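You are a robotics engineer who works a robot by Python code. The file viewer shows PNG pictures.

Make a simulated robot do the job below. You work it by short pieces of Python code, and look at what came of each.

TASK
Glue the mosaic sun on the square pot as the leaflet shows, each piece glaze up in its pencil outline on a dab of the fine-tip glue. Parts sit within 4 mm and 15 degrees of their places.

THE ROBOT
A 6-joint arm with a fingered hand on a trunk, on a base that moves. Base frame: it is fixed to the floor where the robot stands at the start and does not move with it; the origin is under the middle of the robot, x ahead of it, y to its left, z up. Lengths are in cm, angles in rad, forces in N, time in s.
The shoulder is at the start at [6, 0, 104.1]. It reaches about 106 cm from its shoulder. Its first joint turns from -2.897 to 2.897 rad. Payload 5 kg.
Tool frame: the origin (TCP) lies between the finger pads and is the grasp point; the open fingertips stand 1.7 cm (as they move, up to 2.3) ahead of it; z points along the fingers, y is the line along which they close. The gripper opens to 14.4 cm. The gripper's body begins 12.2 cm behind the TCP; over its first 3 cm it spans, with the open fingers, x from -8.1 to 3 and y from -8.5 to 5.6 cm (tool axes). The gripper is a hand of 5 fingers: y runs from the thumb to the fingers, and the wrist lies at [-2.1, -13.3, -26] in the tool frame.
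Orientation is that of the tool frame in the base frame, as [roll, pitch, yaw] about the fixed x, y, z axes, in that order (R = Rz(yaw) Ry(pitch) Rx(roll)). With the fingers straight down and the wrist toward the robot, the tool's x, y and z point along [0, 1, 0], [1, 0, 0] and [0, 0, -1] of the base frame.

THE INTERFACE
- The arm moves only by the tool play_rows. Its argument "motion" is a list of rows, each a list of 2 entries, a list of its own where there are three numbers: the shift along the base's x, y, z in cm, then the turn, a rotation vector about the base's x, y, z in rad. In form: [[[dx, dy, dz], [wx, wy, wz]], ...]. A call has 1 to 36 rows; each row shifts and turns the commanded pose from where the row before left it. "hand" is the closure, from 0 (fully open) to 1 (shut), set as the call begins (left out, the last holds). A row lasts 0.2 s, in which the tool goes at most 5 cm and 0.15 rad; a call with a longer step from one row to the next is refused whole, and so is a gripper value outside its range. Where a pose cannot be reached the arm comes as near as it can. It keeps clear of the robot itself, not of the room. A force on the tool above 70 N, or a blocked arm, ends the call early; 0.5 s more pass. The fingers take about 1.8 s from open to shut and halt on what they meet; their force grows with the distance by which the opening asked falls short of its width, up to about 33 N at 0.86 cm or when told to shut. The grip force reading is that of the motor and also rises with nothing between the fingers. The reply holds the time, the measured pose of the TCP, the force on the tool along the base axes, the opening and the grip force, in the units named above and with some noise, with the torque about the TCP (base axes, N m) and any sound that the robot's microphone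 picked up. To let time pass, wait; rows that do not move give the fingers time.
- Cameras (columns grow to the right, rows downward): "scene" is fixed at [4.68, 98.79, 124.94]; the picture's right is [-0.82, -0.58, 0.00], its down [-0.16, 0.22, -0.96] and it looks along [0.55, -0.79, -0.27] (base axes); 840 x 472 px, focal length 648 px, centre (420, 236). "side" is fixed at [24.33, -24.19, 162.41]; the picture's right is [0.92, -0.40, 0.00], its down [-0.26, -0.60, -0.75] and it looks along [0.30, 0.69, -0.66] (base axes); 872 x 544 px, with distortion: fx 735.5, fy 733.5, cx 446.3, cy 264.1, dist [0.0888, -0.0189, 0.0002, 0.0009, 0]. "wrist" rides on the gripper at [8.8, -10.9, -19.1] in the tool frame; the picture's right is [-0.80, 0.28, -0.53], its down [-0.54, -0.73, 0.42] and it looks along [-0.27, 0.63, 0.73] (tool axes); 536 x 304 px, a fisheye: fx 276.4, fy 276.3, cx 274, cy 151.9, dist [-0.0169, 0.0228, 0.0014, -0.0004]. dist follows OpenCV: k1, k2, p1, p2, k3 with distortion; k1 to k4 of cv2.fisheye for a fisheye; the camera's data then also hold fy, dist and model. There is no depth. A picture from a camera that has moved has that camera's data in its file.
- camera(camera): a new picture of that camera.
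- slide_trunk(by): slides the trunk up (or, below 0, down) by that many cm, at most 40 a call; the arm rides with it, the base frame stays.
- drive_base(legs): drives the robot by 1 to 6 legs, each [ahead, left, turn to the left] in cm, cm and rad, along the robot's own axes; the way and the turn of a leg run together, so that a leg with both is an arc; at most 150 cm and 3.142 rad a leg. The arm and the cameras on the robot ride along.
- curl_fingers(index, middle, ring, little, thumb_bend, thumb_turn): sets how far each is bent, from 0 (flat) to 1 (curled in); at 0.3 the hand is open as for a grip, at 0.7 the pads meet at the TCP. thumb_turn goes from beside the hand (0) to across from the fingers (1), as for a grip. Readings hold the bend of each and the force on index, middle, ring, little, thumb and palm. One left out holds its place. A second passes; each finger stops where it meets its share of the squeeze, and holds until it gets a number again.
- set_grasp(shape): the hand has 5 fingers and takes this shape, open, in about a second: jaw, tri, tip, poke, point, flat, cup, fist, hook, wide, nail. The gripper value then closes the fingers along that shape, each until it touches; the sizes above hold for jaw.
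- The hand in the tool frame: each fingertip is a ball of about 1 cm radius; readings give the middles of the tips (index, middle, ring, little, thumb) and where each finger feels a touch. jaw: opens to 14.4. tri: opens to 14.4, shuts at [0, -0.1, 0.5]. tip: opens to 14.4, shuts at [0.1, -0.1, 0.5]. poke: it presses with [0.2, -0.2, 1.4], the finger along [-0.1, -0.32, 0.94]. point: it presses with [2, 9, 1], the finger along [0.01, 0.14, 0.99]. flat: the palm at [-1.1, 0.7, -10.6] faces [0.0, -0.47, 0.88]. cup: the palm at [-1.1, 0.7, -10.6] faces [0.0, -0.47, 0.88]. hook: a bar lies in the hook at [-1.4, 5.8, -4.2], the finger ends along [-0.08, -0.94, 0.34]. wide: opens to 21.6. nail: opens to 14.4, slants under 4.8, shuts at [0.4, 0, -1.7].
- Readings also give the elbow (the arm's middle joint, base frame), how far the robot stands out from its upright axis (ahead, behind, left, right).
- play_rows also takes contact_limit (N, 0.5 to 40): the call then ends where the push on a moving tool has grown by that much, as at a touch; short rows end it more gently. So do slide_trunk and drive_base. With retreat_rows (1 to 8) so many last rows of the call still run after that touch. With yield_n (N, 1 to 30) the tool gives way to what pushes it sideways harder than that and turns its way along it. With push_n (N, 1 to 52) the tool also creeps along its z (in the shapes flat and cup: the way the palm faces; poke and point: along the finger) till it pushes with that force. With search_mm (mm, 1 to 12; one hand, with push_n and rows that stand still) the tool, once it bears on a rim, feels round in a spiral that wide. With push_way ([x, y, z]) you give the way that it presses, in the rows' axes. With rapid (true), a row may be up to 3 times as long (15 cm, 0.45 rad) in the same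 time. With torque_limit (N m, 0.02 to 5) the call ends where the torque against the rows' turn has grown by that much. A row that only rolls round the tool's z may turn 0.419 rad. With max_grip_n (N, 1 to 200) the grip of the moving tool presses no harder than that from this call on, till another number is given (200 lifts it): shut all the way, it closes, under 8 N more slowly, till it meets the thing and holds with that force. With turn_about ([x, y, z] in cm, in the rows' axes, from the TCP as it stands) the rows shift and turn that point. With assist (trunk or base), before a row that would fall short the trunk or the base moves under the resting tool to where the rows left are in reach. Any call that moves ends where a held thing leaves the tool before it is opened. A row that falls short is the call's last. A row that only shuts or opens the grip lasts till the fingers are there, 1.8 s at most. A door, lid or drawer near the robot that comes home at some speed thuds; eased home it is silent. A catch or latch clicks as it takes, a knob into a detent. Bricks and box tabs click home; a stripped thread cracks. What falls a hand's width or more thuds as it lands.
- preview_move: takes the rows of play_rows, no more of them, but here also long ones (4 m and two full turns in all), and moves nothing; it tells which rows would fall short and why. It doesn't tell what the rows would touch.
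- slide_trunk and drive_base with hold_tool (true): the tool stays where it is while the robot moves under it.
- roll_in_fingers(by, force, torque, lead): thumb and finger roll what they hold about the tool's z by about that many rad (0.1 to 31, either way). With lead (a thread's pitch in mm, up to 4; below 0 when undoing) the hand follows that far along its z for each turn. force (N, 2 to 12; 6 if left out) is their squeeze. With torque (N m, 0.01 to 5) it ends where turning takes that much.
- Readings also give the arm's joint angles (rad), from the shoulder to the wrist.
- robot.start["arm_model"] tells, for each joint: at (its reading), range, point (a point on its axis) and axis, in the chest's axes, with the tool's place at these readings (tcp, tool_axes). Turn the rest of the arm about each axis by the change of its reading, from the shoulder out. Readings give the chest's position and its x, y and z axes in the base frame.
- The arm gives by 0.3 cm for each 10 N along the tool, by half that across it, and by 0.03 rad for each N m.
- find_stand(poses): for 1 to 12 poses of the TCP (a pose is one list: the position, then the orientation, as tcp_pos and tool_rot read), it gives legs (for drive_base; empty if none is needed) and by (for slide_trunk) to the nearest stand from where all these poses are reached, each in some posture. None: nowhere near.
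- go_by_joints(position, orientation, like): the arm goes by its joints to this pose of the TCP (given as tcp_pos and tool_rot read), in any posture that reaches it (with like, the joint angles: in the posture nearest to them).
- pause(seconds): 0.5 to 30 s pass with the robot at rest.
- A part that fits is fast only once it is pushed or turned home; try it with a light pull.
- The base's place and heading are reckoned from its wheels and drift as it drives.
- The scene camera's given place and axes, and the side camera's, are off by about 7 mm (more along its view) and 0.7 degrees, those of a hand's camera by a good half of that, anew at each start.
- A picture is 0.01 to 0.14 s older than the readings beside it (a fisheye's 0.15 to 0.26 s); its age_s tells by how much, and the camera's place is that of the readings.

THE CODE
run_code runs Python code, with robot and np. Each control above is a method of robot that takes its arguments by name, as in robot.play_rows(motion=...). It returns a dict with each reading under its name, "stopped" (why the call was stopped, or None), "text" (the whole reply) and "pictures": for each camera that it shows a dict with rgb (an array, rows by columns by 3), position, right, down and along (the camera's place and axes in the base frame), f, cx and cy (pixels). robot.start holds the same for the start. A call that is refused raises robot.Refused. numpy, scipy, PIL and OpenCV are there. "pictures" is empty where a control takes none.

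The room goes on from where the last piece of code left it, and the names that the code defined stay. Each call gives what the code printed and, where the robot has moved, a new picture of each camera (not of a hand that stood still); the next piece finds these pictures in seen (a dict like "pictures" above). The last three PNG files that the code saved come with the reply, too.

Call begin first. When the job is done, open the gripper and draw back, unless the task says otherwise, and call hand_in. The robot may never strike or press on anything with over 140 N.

Request:
begin()

```text
The code runs in /workdir/runs/start0.
clock: 0.0
tcp_pos: [17.21, 42.18, 114.7]
tool_rot: [-3.141, 0.0, 1.57]
force: [-0.7, -0.1, 0.2]
ft_torque: [-0.03, 0.02, 0.0]
width: 14.36
finger_force: 0.2
shape: jaw
bend: [0.3, 0.3, 0.3, 0.3, 0.3, 0.97]
finger forces: [0.0, 0.0, 0.0, 0.0, 0.0, 0.0]
fingertips: [[0.96, 8.13, 0.46], [-1.55, 8.23, 0.6], [-3.89, 8.34, -0.05], [-6.12, 7.99, -2.58], [-0.03, -8.28, 0.27]]
joint angles: [-1.62, -0.145, 0.0, 1.782, -1.243, 1.878, 1.052]
elbow: [6.03, -1.6, 139.76]
trunk travel left (down, up): [-45.0, 14.0]
robot x, y, heading: [-0.07, -0.41, 0.004]
stands out: [31.9, 31.9, 52.7, 31.9]
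chest position: [0.07, 0.2, 104.06]
chest axes: [[1.0, 0.0, 0.0003], [0.0, 1.0, -0.0013], [-0.0003, 0.0013, 1.0]]
at 0 s; pictures: scene, wrist, side
```

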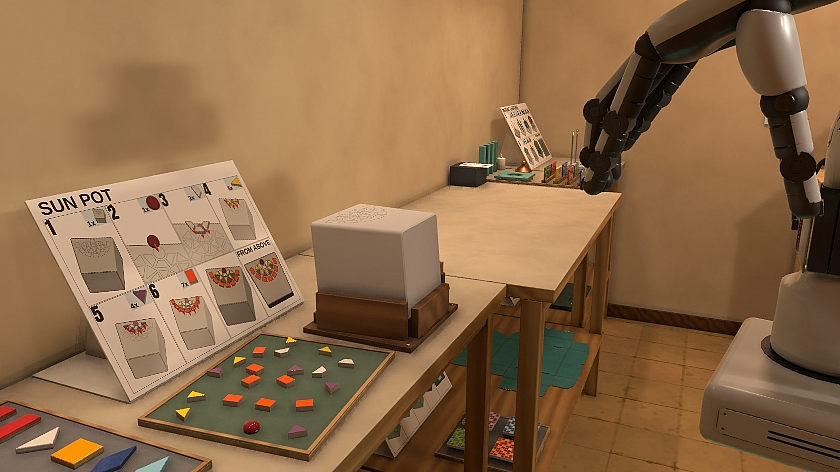

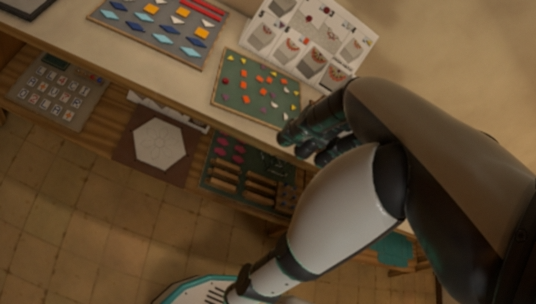

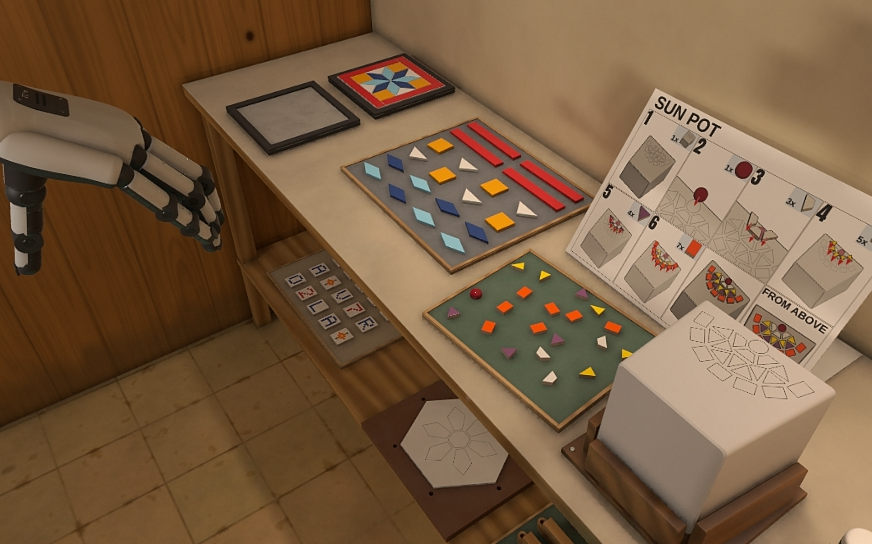

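```python
import numpy as np, cv2, json
from PIL import Image
print(robot.start.keys())
for k,v in robot.start.items():
    if k not in('pictures','text'): print(k,v)
P=robot.start['pictures']
for k,v in P.items():
    print(k,{a:b for a,b in v.items() if a!='rgb'})
def crop(img,x0,y0,x1,y1,s,name):
    im=cv2.resize(img[y0:y1,x0:x1],None,fx=s,fy=s,interpolation=cv2.INTER_CUBIC)
    Image.fromarray(im).save(name)
crop(P['scene']['rgb'],10,150,320,410,4,'a.png')
crop(P['side']['rgb'],550,80,872,420,4,'b.png')
crop(P['side']['rgb'],410,240,680,440,5,'c.png')
```

```text
dict_keys(['stopped', 'text', 'clock', 'tcp_pos', 'tool_rot', 'force', 'ft_torque', 'width', 'finger_force', 'shape', 'bend', 'finger forces', 'fingertips', 'joint angles', 'elbow', 'trunk travel left (down, up)', 'robot x, y, heading', 'stands out', 'chest position', 'chest axes', 'pictures', 'arm_model'])
stopped None
clock 0.0
tcp_pos [17.21, 42.18, 114.7]
tool_rot [-3.141, 0.0, 1.57]
force [-0.7, -0.1, 0.2]
ft_torque [-0.03, 0.02, 0.0]
width 14.36
finger_force 0.2
shape jaw
bend [0.3, 0.3, 0.3, 0.3, 0.3, 0.97]
finger forces [0.0, 0.0, 0.0, 0.0, 0.0, 0.0]
fingertips [[0.96, 8.13, 0.46], [-1.55, 8.23, 0.6], [-3.89, 8.34, -0.05], [-6.12, 7.99, -2.58], [-0.03, -8.28, 0.27]]
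joint angles [-1.62, -0.145, 0.0, 1.782, -1.243, 1.878, 1.052]
elbow [6.03, -1.6, 139.76]
trunk travel left (down, up) [-45.0, 14.0]
robot x, y, heading [-0.07, -0.41, 0.004]
stands out [31.9, 31.9, 52.7, 31.9]
chest position [0.07, 0.2, 104.06]
chest axes [[1.0, 0.0, 0.0003], [0.0, 1.0, -0.0013], [-0.0003, 0.0013, 1.0]]
arm_model {'at': [-1.62054, -0.14539, 0.0, 1.78285, -1.24337, 1.87745, 1.05174], 'range': [[-2.86234, 2.86234], [-1.46608, 2.05949], [0.0, 0.0], [0.03491, 2.56563], [-2.86234, 2.86234], [-2.86234, 2.86234], [-3.00197, 3.00197]], 'point': [[6.03, -0.11, -17.14], [6.03, -0.14, 0.02], [6.11, -1.69, 10.52], [6.1, -1.43, 35.59], [5.44, 11.91, 38.64], [4.06, 39.71, 36.82], [8.26, 39.72, 31.22]], 'axis': [[-0.0003, 0.0013, -1.0], [-0.9988, -0.0497, 0.0002], [0.0, 0.0, 0.0], [-0.9988, -0.0497, 0.0002], [-0.0496, 0.9966, -0.0653], [-0.3004, 0.4312, -0.8508], [0.6009, 0.0015, -0.7993]], 'slides': [False, False, False, False, False, False, False], 'tcp': [17.36, 41.89, 10.78], 'tool_axes': [[0.0001, 1.0, 0.0019], [1.0, -0.0001, -0.0012], [-0.0012, 0.0019, -1.0]]}
scene {'position': array([  4.68,  98.79, 124.94]), 'right': array([-0.8179, -0.5754,  0.    ]), 'down': array([-0.1561,  0.2218, -0.9625]), 'along': array([ 0.5538, -0.7872, -0.2712]), 'f': 648.4, 'cx': 420.0, 'cy': 236.0, 'age_s': 0.041}
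wrist {'position': array([  6.42,  50.87, 133.81]), 'right': array([ 0.2857, -0.7948,  0.5353]), 'down': array([-0.7268, -0.5438, -0.4196]), 'along': array([ 0.6247, -0.2691, -0.7331]), 'f': 276.4, 'cx': 274.0, 'cy': 151.9, 'fy': 276.3, 'dist': array([-0.0169,  0.0228,  0.0014, -0.0004]), 'model': 'fisheye', 'age_s': 0.175}
side {'position': array([ 24.33, -24.19, 162.41]), 'right': array([ 0.9173, -0.3982,  0.    ]), 'down': array([-0.2613, -0.602 , -0.7545]), 'along': array([ 0.3004,  0.6922, -0.6563]), 'f': 735.5, 'cx': 446.3, 'cy': 264.1, 'fy': 733.5, 'dist': array([ 0.0888, -0.0189,  0.0002,  0.0009,  0.    ]), 'model': 'radial', 'age_s': 0.073}
at 0 s; pictures: a.png, b.png, c.png
```

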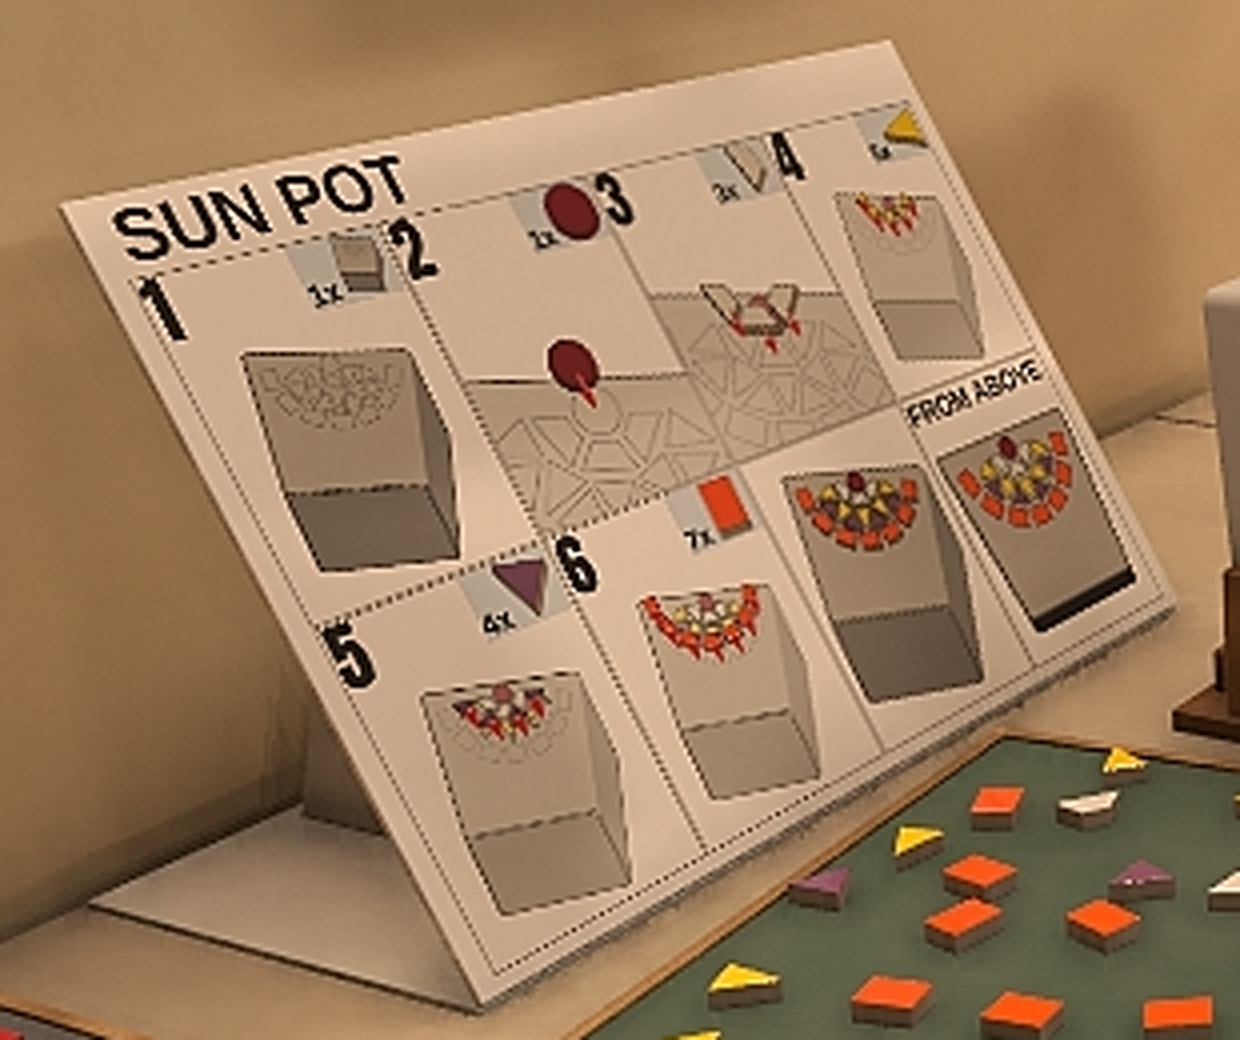

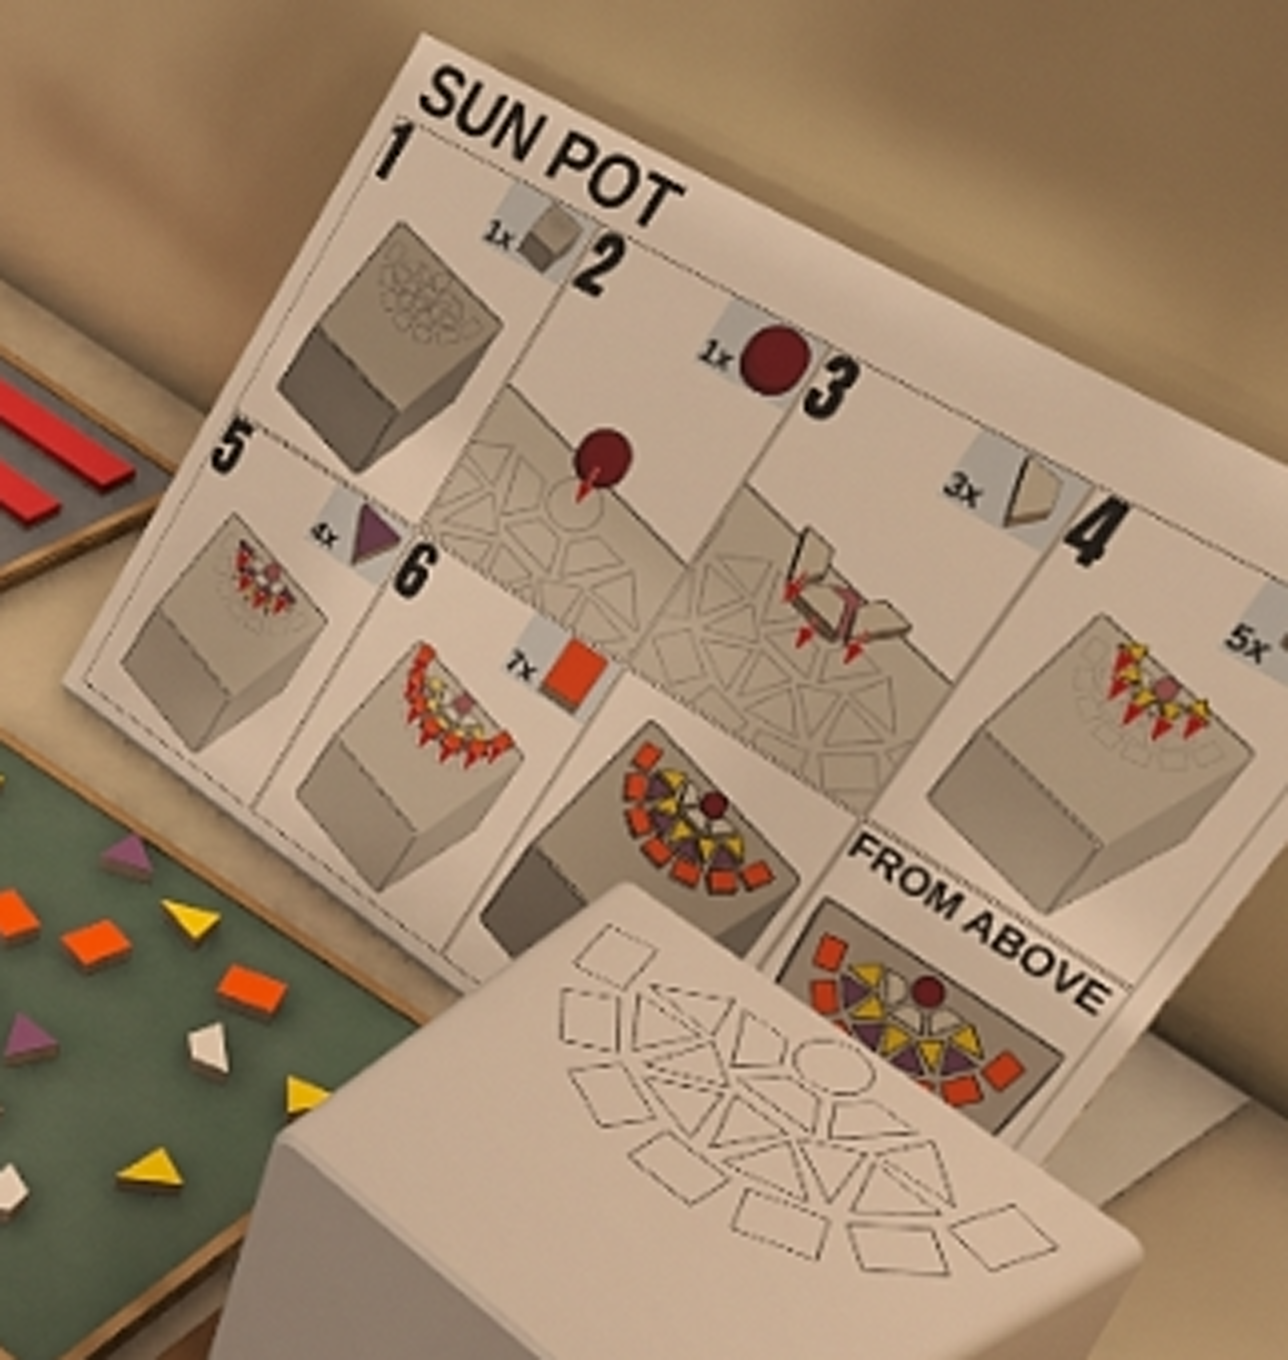

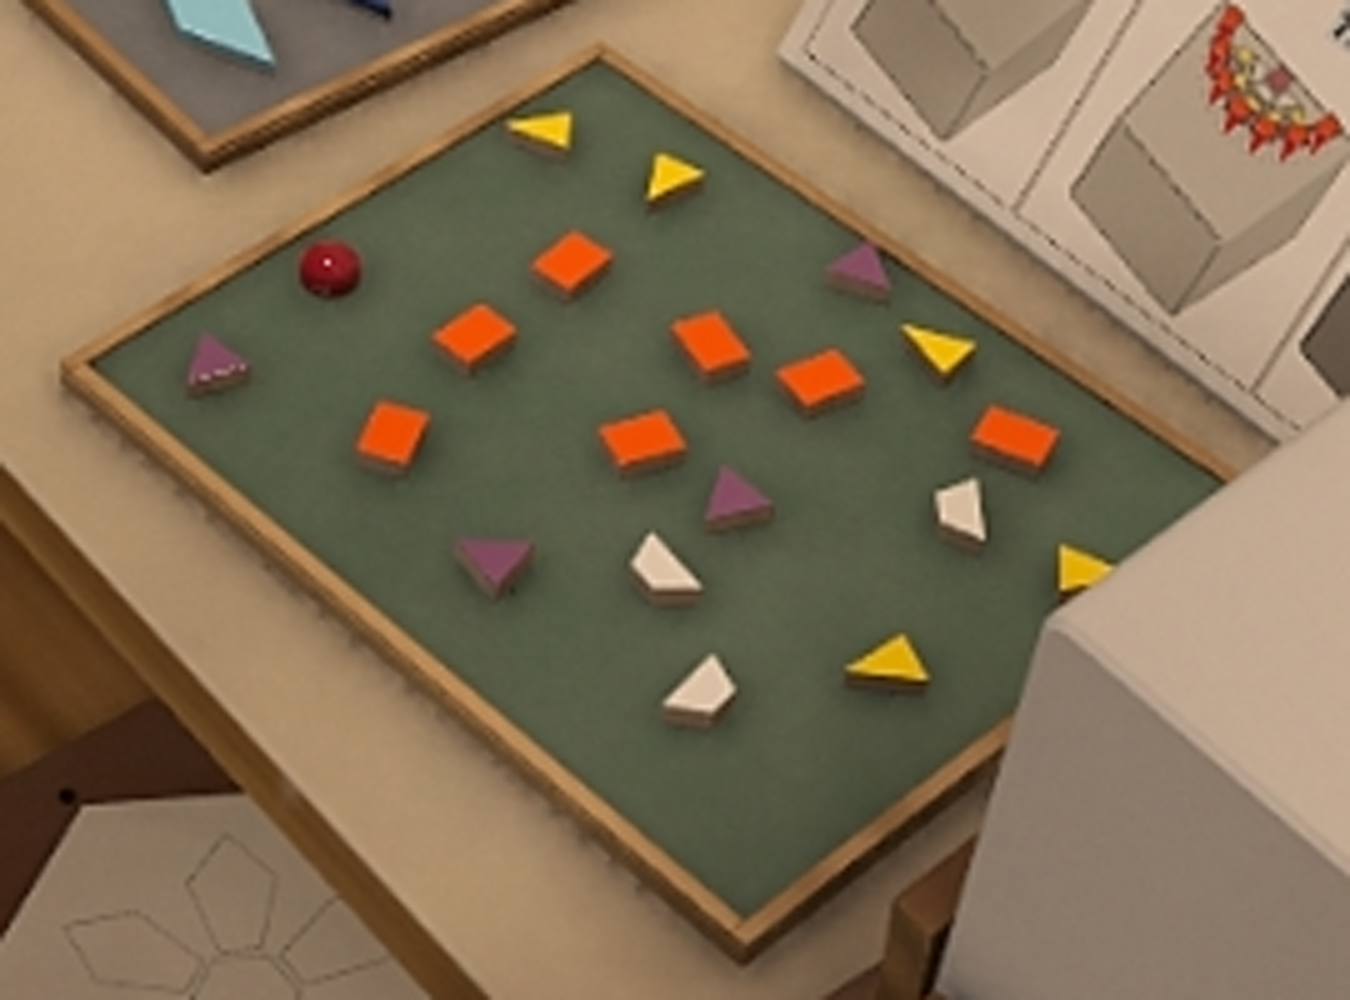

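```python
import time
from scipy.spatial.transform import Rotation as Rot
from scipy.optimize import least_squares
np.set_printoptions(precision=3,suppress=True,linewidth=160)
def camR(c):
    R=np.array([c['right'],c['down'],c['along']],float).T
    u,s,vt=np.linalg.svd(R); return u@vt
def Kof(c): return np.array([[c['f'],0,c['cx']],[0,c.get('fy',c['f']),c['cy']],[0,0,1.]])
def rays(c,uv):
    uv=np.asarray(uv,float).reshape(-1,1,2); K=Kof(c)
    m=c.get('model')
    if m=='fisheye': n=cv2.fisheye.undistortPoints(uv,K,np.array(c['dist'],float))
    elif m=='radial': n=cv2.undistortPoints(uv,K,np.array(c['dist'],float))
    else: n=cv2.undistortPoints(uv,K,None)
    n=n.reshape(-1,2); d=np.c_[n,np.ones(len(n))]@camR(c).T
    return d/np.linalg.norm(d,axis=1)[:,None]
def proj(c,X):
    X=np.asarray(X,float).reshape(-1,3); Y=(X-np.array(c['position']))@camR(c)
    x=Y[:,0]/Y[:,2]; y=Y[:,1]/Y[:,2]; m=c.get('model')
    if m=='fisheye':
        r=np.hypot(Y[:,0],Y[:,1])+1e-12; t=np.arctan2(r,Y[:,2]); k=c['dist']
        td=t*(1+k[0]*t**2+k[1]*t**4+k[2]*t**6+k[3]*t**8); x=Y[:,0]/r*td; y=Y[:,1]/r*td
    elif m=='radial':
        k1,k2,p1,p2,k3=c['dist']; r2=x*x+y*y; g=1+k1*r2+k2*r2**2+k3*r2**3
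        x,y=x*g+2*p1*x*y+p2*(r2+2*x*x), y*g+p1*(r2+2*y*y)+2*p2*x*y
    return np.c_[c['f']*x+c['cx'],c.get('fy',c['f'])*y+c['cy']]
def onz(c,uv,z):
    d=rays(c,uv); p=np.array(c['position']); return p+d*((z-p[2])/d[:,2])[:,None]
def tri(obs):
    A=np.zeros((3,3));b=np.zeros(3)
    for c,uv in obs:
        d=rays(c,uv)[0]; M=np.eye(3)-np.outer(d,d); A+=M; b+=M@np.array(c['position'])
    X=np.linalg.solve(A,b)
    return X,[ (proj(c,X)[0]-np.array(uv)).round(1).tolist() for c,uv in obs]
S0,C0,W0=P['side'],P['scene'],P['wrist']
print('red',tri([(S0,(476,293.5)),(C0,(251,426))]))
print('purple',tri([(S0,(453,312.5)),(C0,(297,430))]))
print('tray c',tri([(S0,(423,313)),(C0,(308,456))]))
print('tray c',tri([(S0,(559,427)),(C0,(394,353))]))
print('tray c',tri([(S0,(530,249)),(C0,(138,420))]))
print('pot',tri([(S0,(620,364)),(C0,(403,233))]))
print('pot',tri([(S0,(707,301)),(C0,(311,223))]))
print('pot',tri([(S0,(835,392)),(C0,(360,204))]))
print('pot',tri([(S0,(725,453)),(C0,(437,215))]))
print('leaf',tri([(S0,(655,88)),(C0,(25,201))]))
print('leaf',tri([(S0,(566,251)),(C0,(130,401))]))
print(onz(S0,[(855,538)],90),onz(S0,[(855,538)],95),onz(S0,[(855,538)],85))
```

```text
red (array([62.822, 52.988, 80.785]), [[-1.3, 2.0], [-2.3, -2.0]])
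purple (array([57.56 , 50.395, 80.841]), [[-1.7, 2.3], [-2.9, -2.3]])
tray c (array([53.42 , 52.785, 80.174]), [[-1.8, 2.4], [-3.3, -2.5]])
tray c (array([61.948, 25.355, 80.052]), [[-2.8, 3.7], [-3.2, -2.4]])
tray c (array([76.376, 59.8  , 80.325]), [[-1.2, 2.3], [-2.5, -2.4]])
pot (array([64.463, 19.349, 97.885]), [[-3.0, 4.8], [-3.1, -2.7]])
pot (array([80.099, 23.797, 98.095]), [[-2.0, 3.9], [-2.2, -2.4]])
pot (array([83.603,  7.121, 97.775]), [[-2.6, 4.7], [-2.1, -2.2]])
pot (array([67.453,  5.31 , 97.638]), [[-4.1, 6.4], [-3.3, -2.8]])
leaf (array([ 96.513,  60.119, 106.339]), [[-0.7, 2.6], [-1.9, -2.6]])
leaf (array([82.172, 57.338, 79.896]), [[-1.0, 2.0], [-2.0, -2.0]])
[[78.793 -3.808 90.   ]] [[75.033 -5.216 95.   ]] [[82.554 -2.401 85.   ]]
at 0 s; pictures: none, as the robot has not moved
```

```python
ST={'r':robot.start}
def upd(r): ST['r']=r; return r
def pos(): return np.array(ST['r']['tcp_pos'],float)
def rot(): return Rot.from_euler('xyz',ST['r']['tool_rot'])
def down(psi):
    # fingers straight down, tool y along heading psi (rad)
    y=np.array([np.cos(psi),np.sin(psi),0]); z=np.array([0,0,-1.]); x=np.cross(y,z)
    return Rot.from_matrix(np.c_[x,y,z])
def rows_to(p,R=None,step=4.0,astep=0.12,p0=None,R0=None):
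    p0=pos() if p0 is None else p0; R0=rot() if R0 is None else R0
    d=np.array(p,float)-p0
    w=np.zeros(3) if R is None else (R*R0.inv()).as_rotvec()
    n=int(max(1,np.ceil(np.linalg.norm(d)/step),np.ceil(np.linalg.norm(w)/astep)))
    return [[(d/n).tolist(),(w/n).tolist()]]*n
def brief(r):
    print('t',r.get('clock'),'pos',r['tcp_pos'],'rot',r['tool_rot'],'F',r['force'],'w',r['width'],'ff',r['finger_force'],'stop',r['stopped'])
def play(rows,**k):
    r=None
    for i in range(0,len(rows),36):
        r=upd(robot.play_rows(motion=rows[i:i+36],**k))
        if r['stopped']: break
    return r
def save(img,name,s=1):
    if s!=1: img=cv2.resize(img,None,fx=s,fy=s,interpolation=cv2.INTER_CUBIC)
    Image.fromarray(img).save(name)
rw=rows_to([45,5,118],down(0.0))
print(robot.preview_move(motion=rw)['text'])
r=play(rw); print(r['text']); print(r['pictures'].keys())
```

```text
would fall short: row 10, 11, 12 (row 10: the arm would meet the robot's body; short by 1.6 cm and 0.0 rad; another posture of the arm reaches the last pose; with assist the robot looks for a place from which the rows are in reach)
fingertips at the last pose, as now bent (base frame): [[53.3, 5.8, 117.5], [53.4, 3.3, 117.4], [53.5, 1.0, 118.0], [53.2, -1.2, 120.6], [36.9, 4.9, 117.7]]
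clock: 2.5
tcp_pos: [39.92, 12.02, 117.32]
tool_rot: [-3.138, -0.001, 1.573]
force: [-0.5, 1.0, 0.1]
ft_torque: [0.01, -0.05, 0.02]
width: 14.37
finger_force: 0.0
shape: jaw
bend: [0.3, 0.3, 0.3, 0.3, 0.3, 0.97]
finger forces: [0.0, 0.0, 0.0, 0.1, 0.0, 0.0]
fingertips: [[0.96, 8.13, 0.46], [-1.55, 8.23, 0.6], [-3.89, 8.34, -0.05], [-6.04, 8.02, -2.7], [-0.03, -8.28, 0.27]]
joint angles: [-0.445, -0.623, 0.0, 2.086, -0.653, 1.3, 0.136]
elbow: [-9.89, -7.84, 135.14]
out of reach, approached as far as the arm can: row 10 (row 10: the arm would meet the robot's body; short by 1.1 cm and 0.0 rad)
joints allow a turn about the tool's z of: [1.745, 0.0]
trunk travel left (down, up): [-45.0, 14.0]
robot x, y, heading: [-0.07, -0.41, 0.004]
stands out: [50.7, 31.9, 31.9, 31.9]
chest position: [0.04, 0.0, 104.19]
chest axes: [[1.0, 0.0001, 0.0002], [-0.0001, 1.0, -0.0005], [-0.0002, 0.0005, 1.0]]
dict_keys([])
at 2 s; pictures: scene, wrist, side
```

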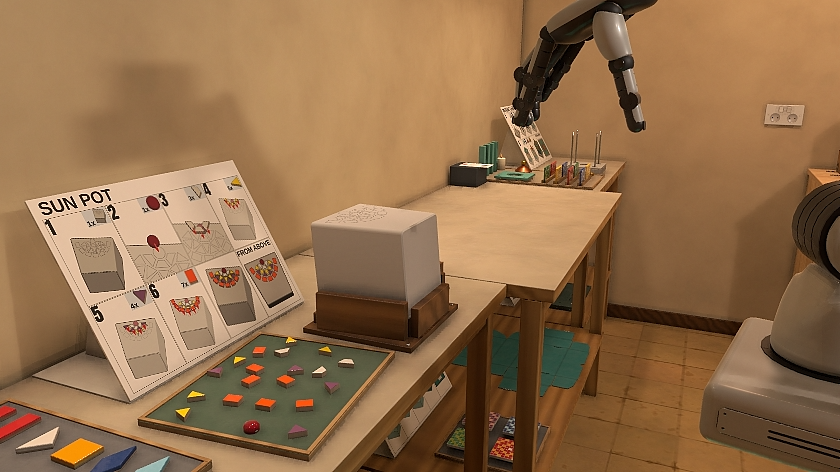

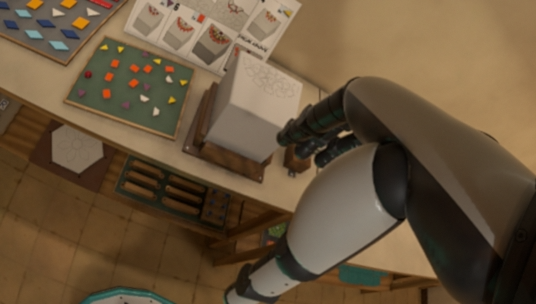

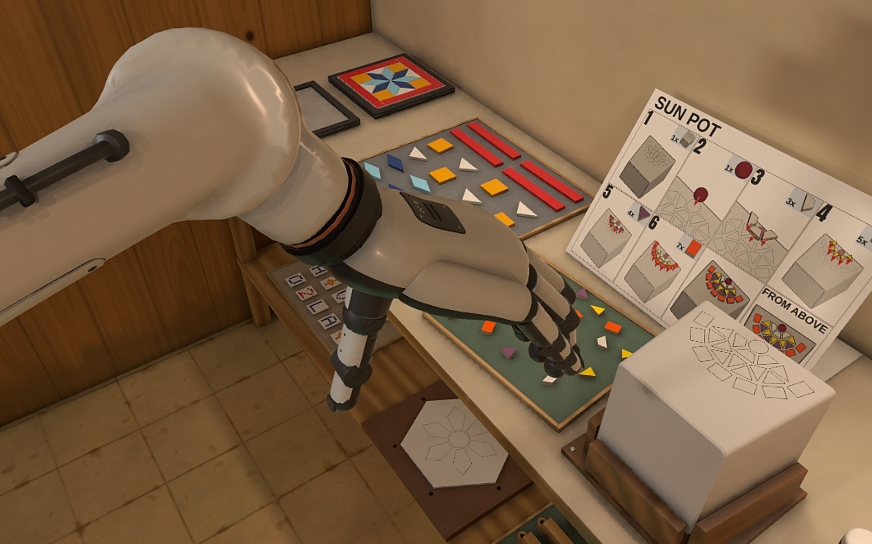

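```python
def go(p,R=None,step=4.0,astep=0.12,check=True,**k):
    rw=rows_to(p,R,step,astep)
    if check:
        t=robot.preview_move(motion=rw[:36])['text']
        if 'would fall short' in t:
            print('PREVIEW:',t); return None
    r=play(rw,**k); brief(r); return r
r=go([60,5,116],down(0.0))
r=go([62,-18,108],down(0.0))
print(r['text'])
w=robot.camera(camera='wrist')['pictures']['wrist']; save(w['rgb'],'a.png',3)
```

```text
t 4.2 pos [60.36, 5.21, 116.14] rot [-3.133, 0.0, 1.573] F [0.6, -0.7, -0.1] w 14.37 ff 0.1 stop None
t 6.8 pos [61.63, -18.26, 108.0] rot [3.129, 0.0, 1.569] F [0.3, -0.3, 0.6] w 14.37 ff 0.1 stop None
clock: 6.8
tcp_pos: [61.63, -18.26, 108.0]
tool_rot: [3.129, 0.0, 1.569]
force: [0.3, -0.3, 0.6]
ft_torque: [0.03, -0.04, -0.02]
width: 14.37
finger_force: 0.1
shape: jaw
bend: [0.3, 0.3, 0.3, 0.3, 0.3, 0.97]
finger forces: [0.1, 0.0, 0.1, 0.1, 0.0, 0.1]
fingertips: [[0.96, 8.13, 0.46], [-1.55, 8.23, 0.6], [-3.89, 8.34, -0.05], [-6.04, 8.02, -2.7], [-0.03, -8.28, 0.27]]
joint angles: [0.454, 0.051, 0.0, 1.745, 0.152, 0.906, -0.89]
elbow: [11.1, -2.63, 139.31]
joints allow a turn about the tool's z of: [2.443, -1.571]
trunk travel left (down, up): [-45.0, 14.0]
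robot x, y, heading: [-0.07, -0.41, 0.004]
stands out: [72.3, 31.9, 31.9, 31.9]
chest position: [0.12, -0.08, 104.04]
chest axes: [[1.0, -0.0001, -0.0008], [0.0001, 1.0, 0.0001], [0.0008, -0.0001, 1.0]]
at 7 s; pictures: scene, wrist, side, a.png
```

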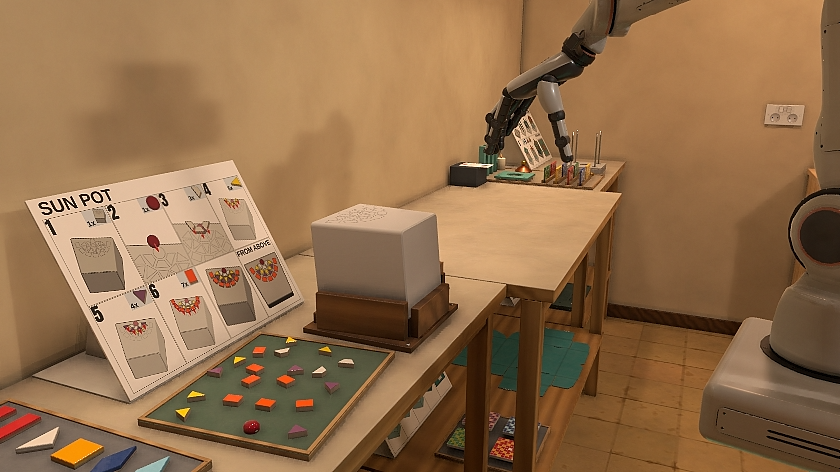

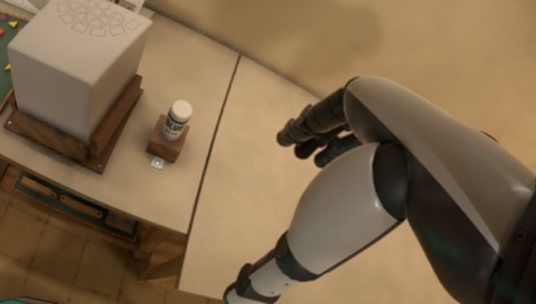

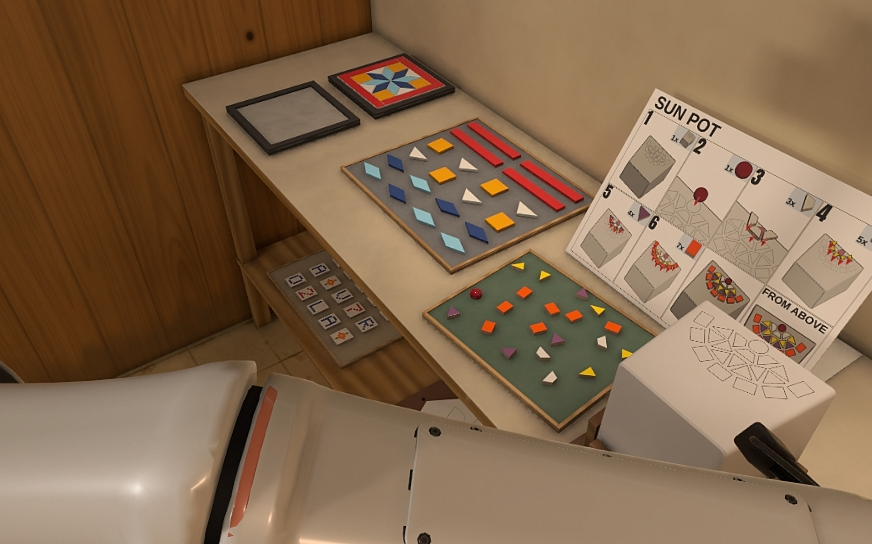

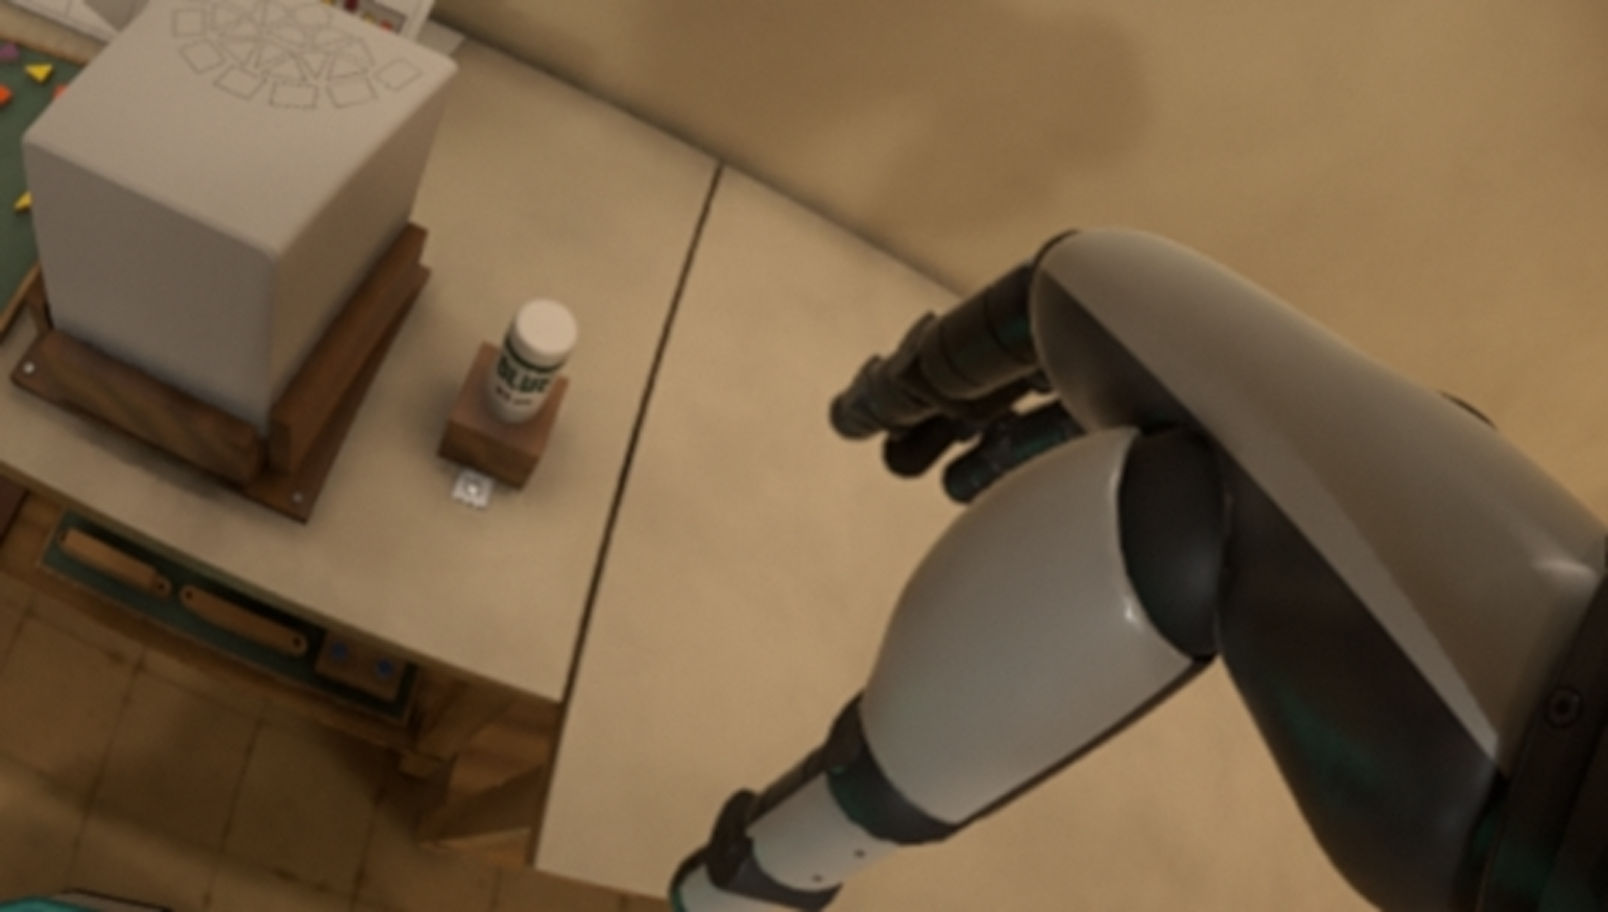

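```python
for i in range(4):
    r=upd(robot.pause(seconds=0.5)); brief(r)
W1=robot.camera(camera='wrist')['pictures']['wrist']
print({a:b for a,b in W1.items() if a!='rgb'})
print(tri([(W1,(181.7,108)),(S0,(857,542))]))
print(onz(W1,[(146.5,152),(174,162.5),(157.5,163)],80))
print(onz(W1,[(9,46),(91,83),(152.5,21.5)],97.8))
save(S0['rgb'][470:544,780:872],'a.png',8)
save(W1['rgb'][85:185,125:215],'b.png',10)
```

```text
t 7.3 pos [61.64, -18.25, 108.0] rot [3.129, 0.0, 1.569] F [-0.6, 0.0, 0.3] w 14.37 ff 0.1 stop None
t 7.8 pos [61.64, -18.25, 108.0] rot [3.129, -0.002, 1.569] F [-0.7, -0.5, -0.6] w 14.37 ff 0.0 stop None
t 8.3 pos [61.64, -18.25, 108.0] rot [3.129, -0.002, 1.569] F [0.7, 0.2, -0.1] w 14.37 ff 0.1 stop None
t 8.8 pos [61.64, -18.25, 108.0] rot [3.129, -0.002, 1.569] F [-0.9, -0.5, 0.5] w 14.37 ff 0.0 stop None
{'position': array([ 50.43,  -9.49, 126.8 ]), 'right': array([ 0.275, -0.797,  0.537]), 'down': array([-0.723, -0.54 , -0.431]), 'along': array([ 0.634, -0.27 , -0.725]), 'f': 276.4, 'cx': 274.0, 'cy': 151.9, 'fy': 276.3, 'dist': array([-0.017,  0.023,  0.001, -0.   ]), 'model': 'fisheye', 'age_s': 0.179}
(array([74.103, -5.891, 96.294]), [[-0.5, 1.0], [1.1, -1.2]])
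[[73.837 -3.475 80.   ]
 [75.194 -8.939 80.   ]
 [73.203 -6.363 80.   ]]
[[65.247 19.375 97.8  ]
 [68.281  5.61  97.8  ]
 [84.32   7.211 97.8  ]]
at 9 s; pictures: scene, wrist, side, a.png, b.png
```

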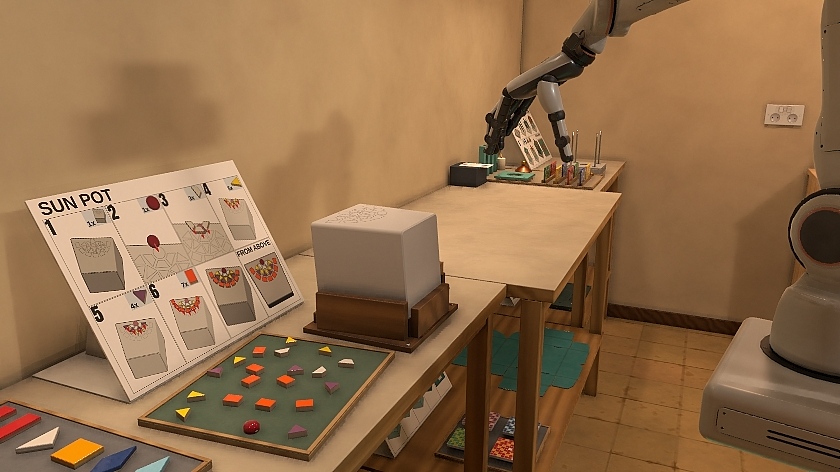

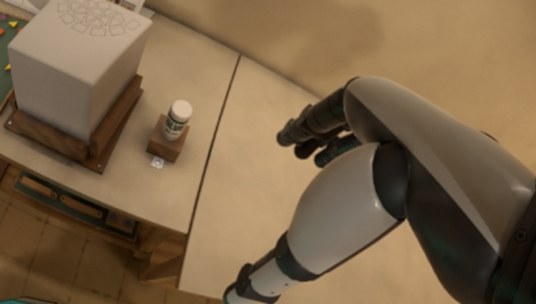

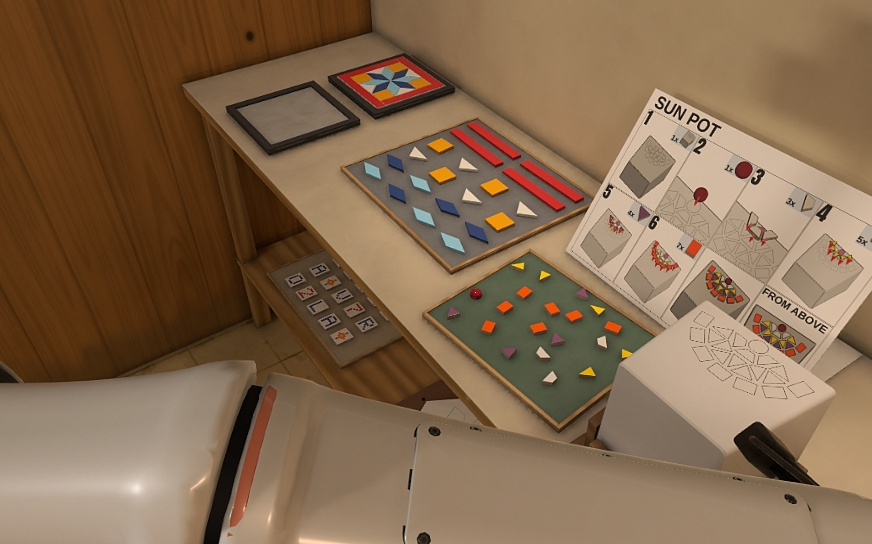

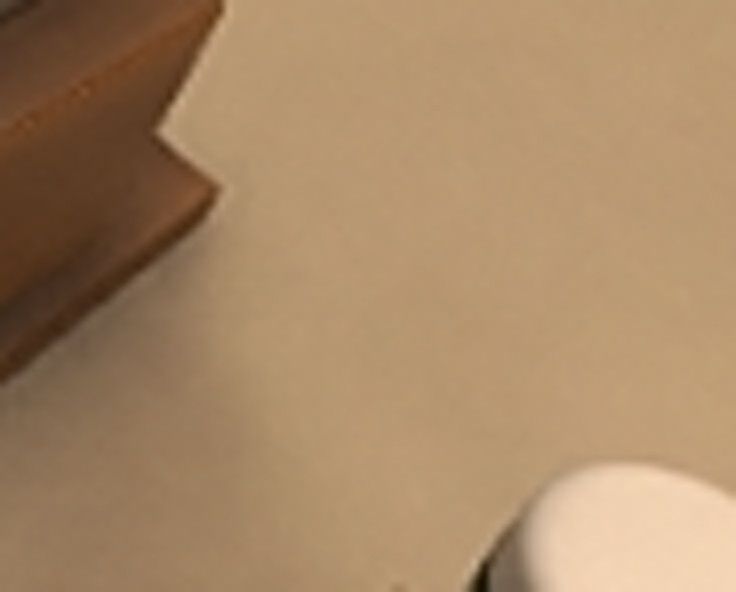

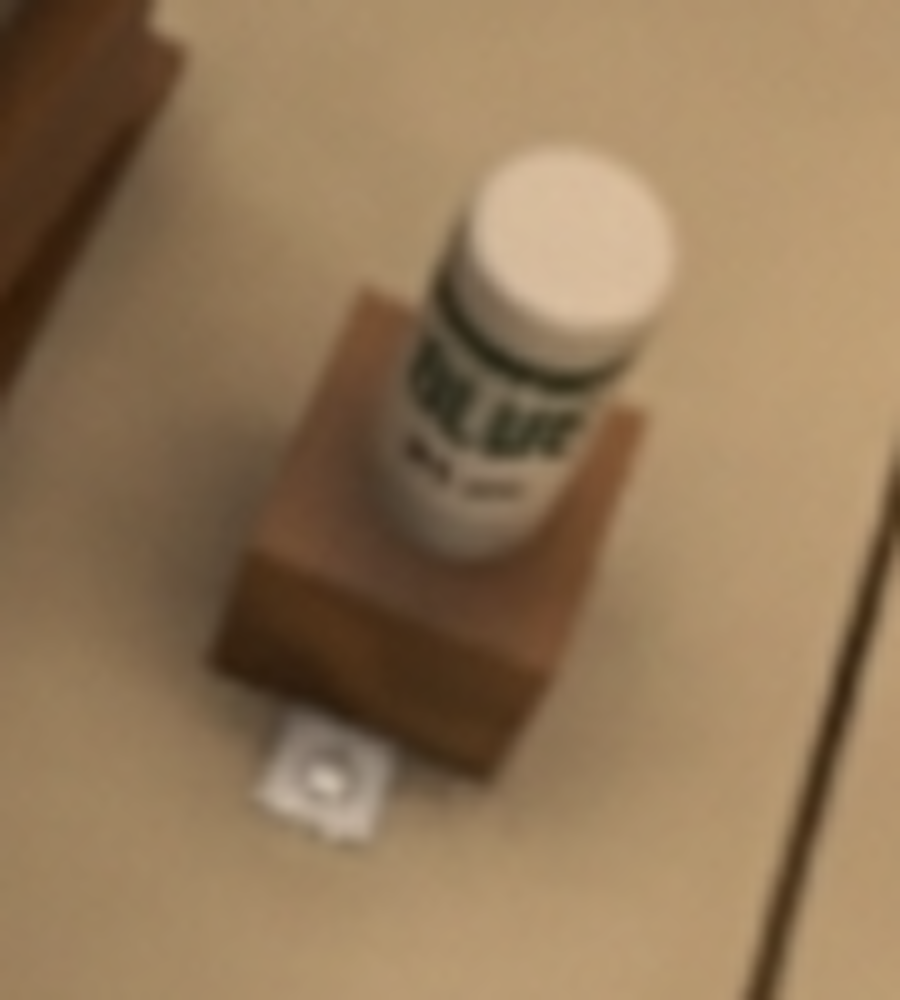

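```python
Z=[[0,0,0],[0,0,0]]
print(onz(W1,[(240,55),(187,233),(178,289)],80))
r=upd(robot.play_rows(motion=[Z,Z])); brief(r)
def tilt(psi,a):  # fingers lean toward +tool y by a
    return down(psi)*Rot.from_rotvec([-a,0,0])
print(tilt(0,0.45).as_matrix())
r=go([74,-21,100],tilt(0.1,0.2))
r=go([80,-19,90],tilt(0.15,0.45))
w=robot.camera(camera='wrist')['pictures']['wrist']; W2=w; save(w['rgb'],'a.png',3)
```

```text
[[114.141  -7.086  80.   ]
 [ 64.572 -17.171  80.   ]
 [ 54.885 -19.743  80.   ]]
t 9.2 pos [61.64, -18.25, 108.0] rot [3.131, -0.002, 1.569] F [0.4, 0.5, -0.5] w 14.37 ff 0.0 stop None
[[ 0.     0.9    0.435]
 [ 1.     0.     0.   ]
 [ 0.     0.435 -0.9  ]]
t 10.5 pos [73.83, -20.94, 99.88] rot [2.95, -0.003, 1.664] F [-0.2, 0.0, 0.5] w 14.38 ff 0.0 stop None
t 11.6 pos [80.28, -19.22, 90.18] rot [2.685, 0.011, 1.72] F [0.4, -0.5, -0.6] w 14.38 ff 0.0 stop None
at 12 s; pictures: scene, wrist, side, a.png
```

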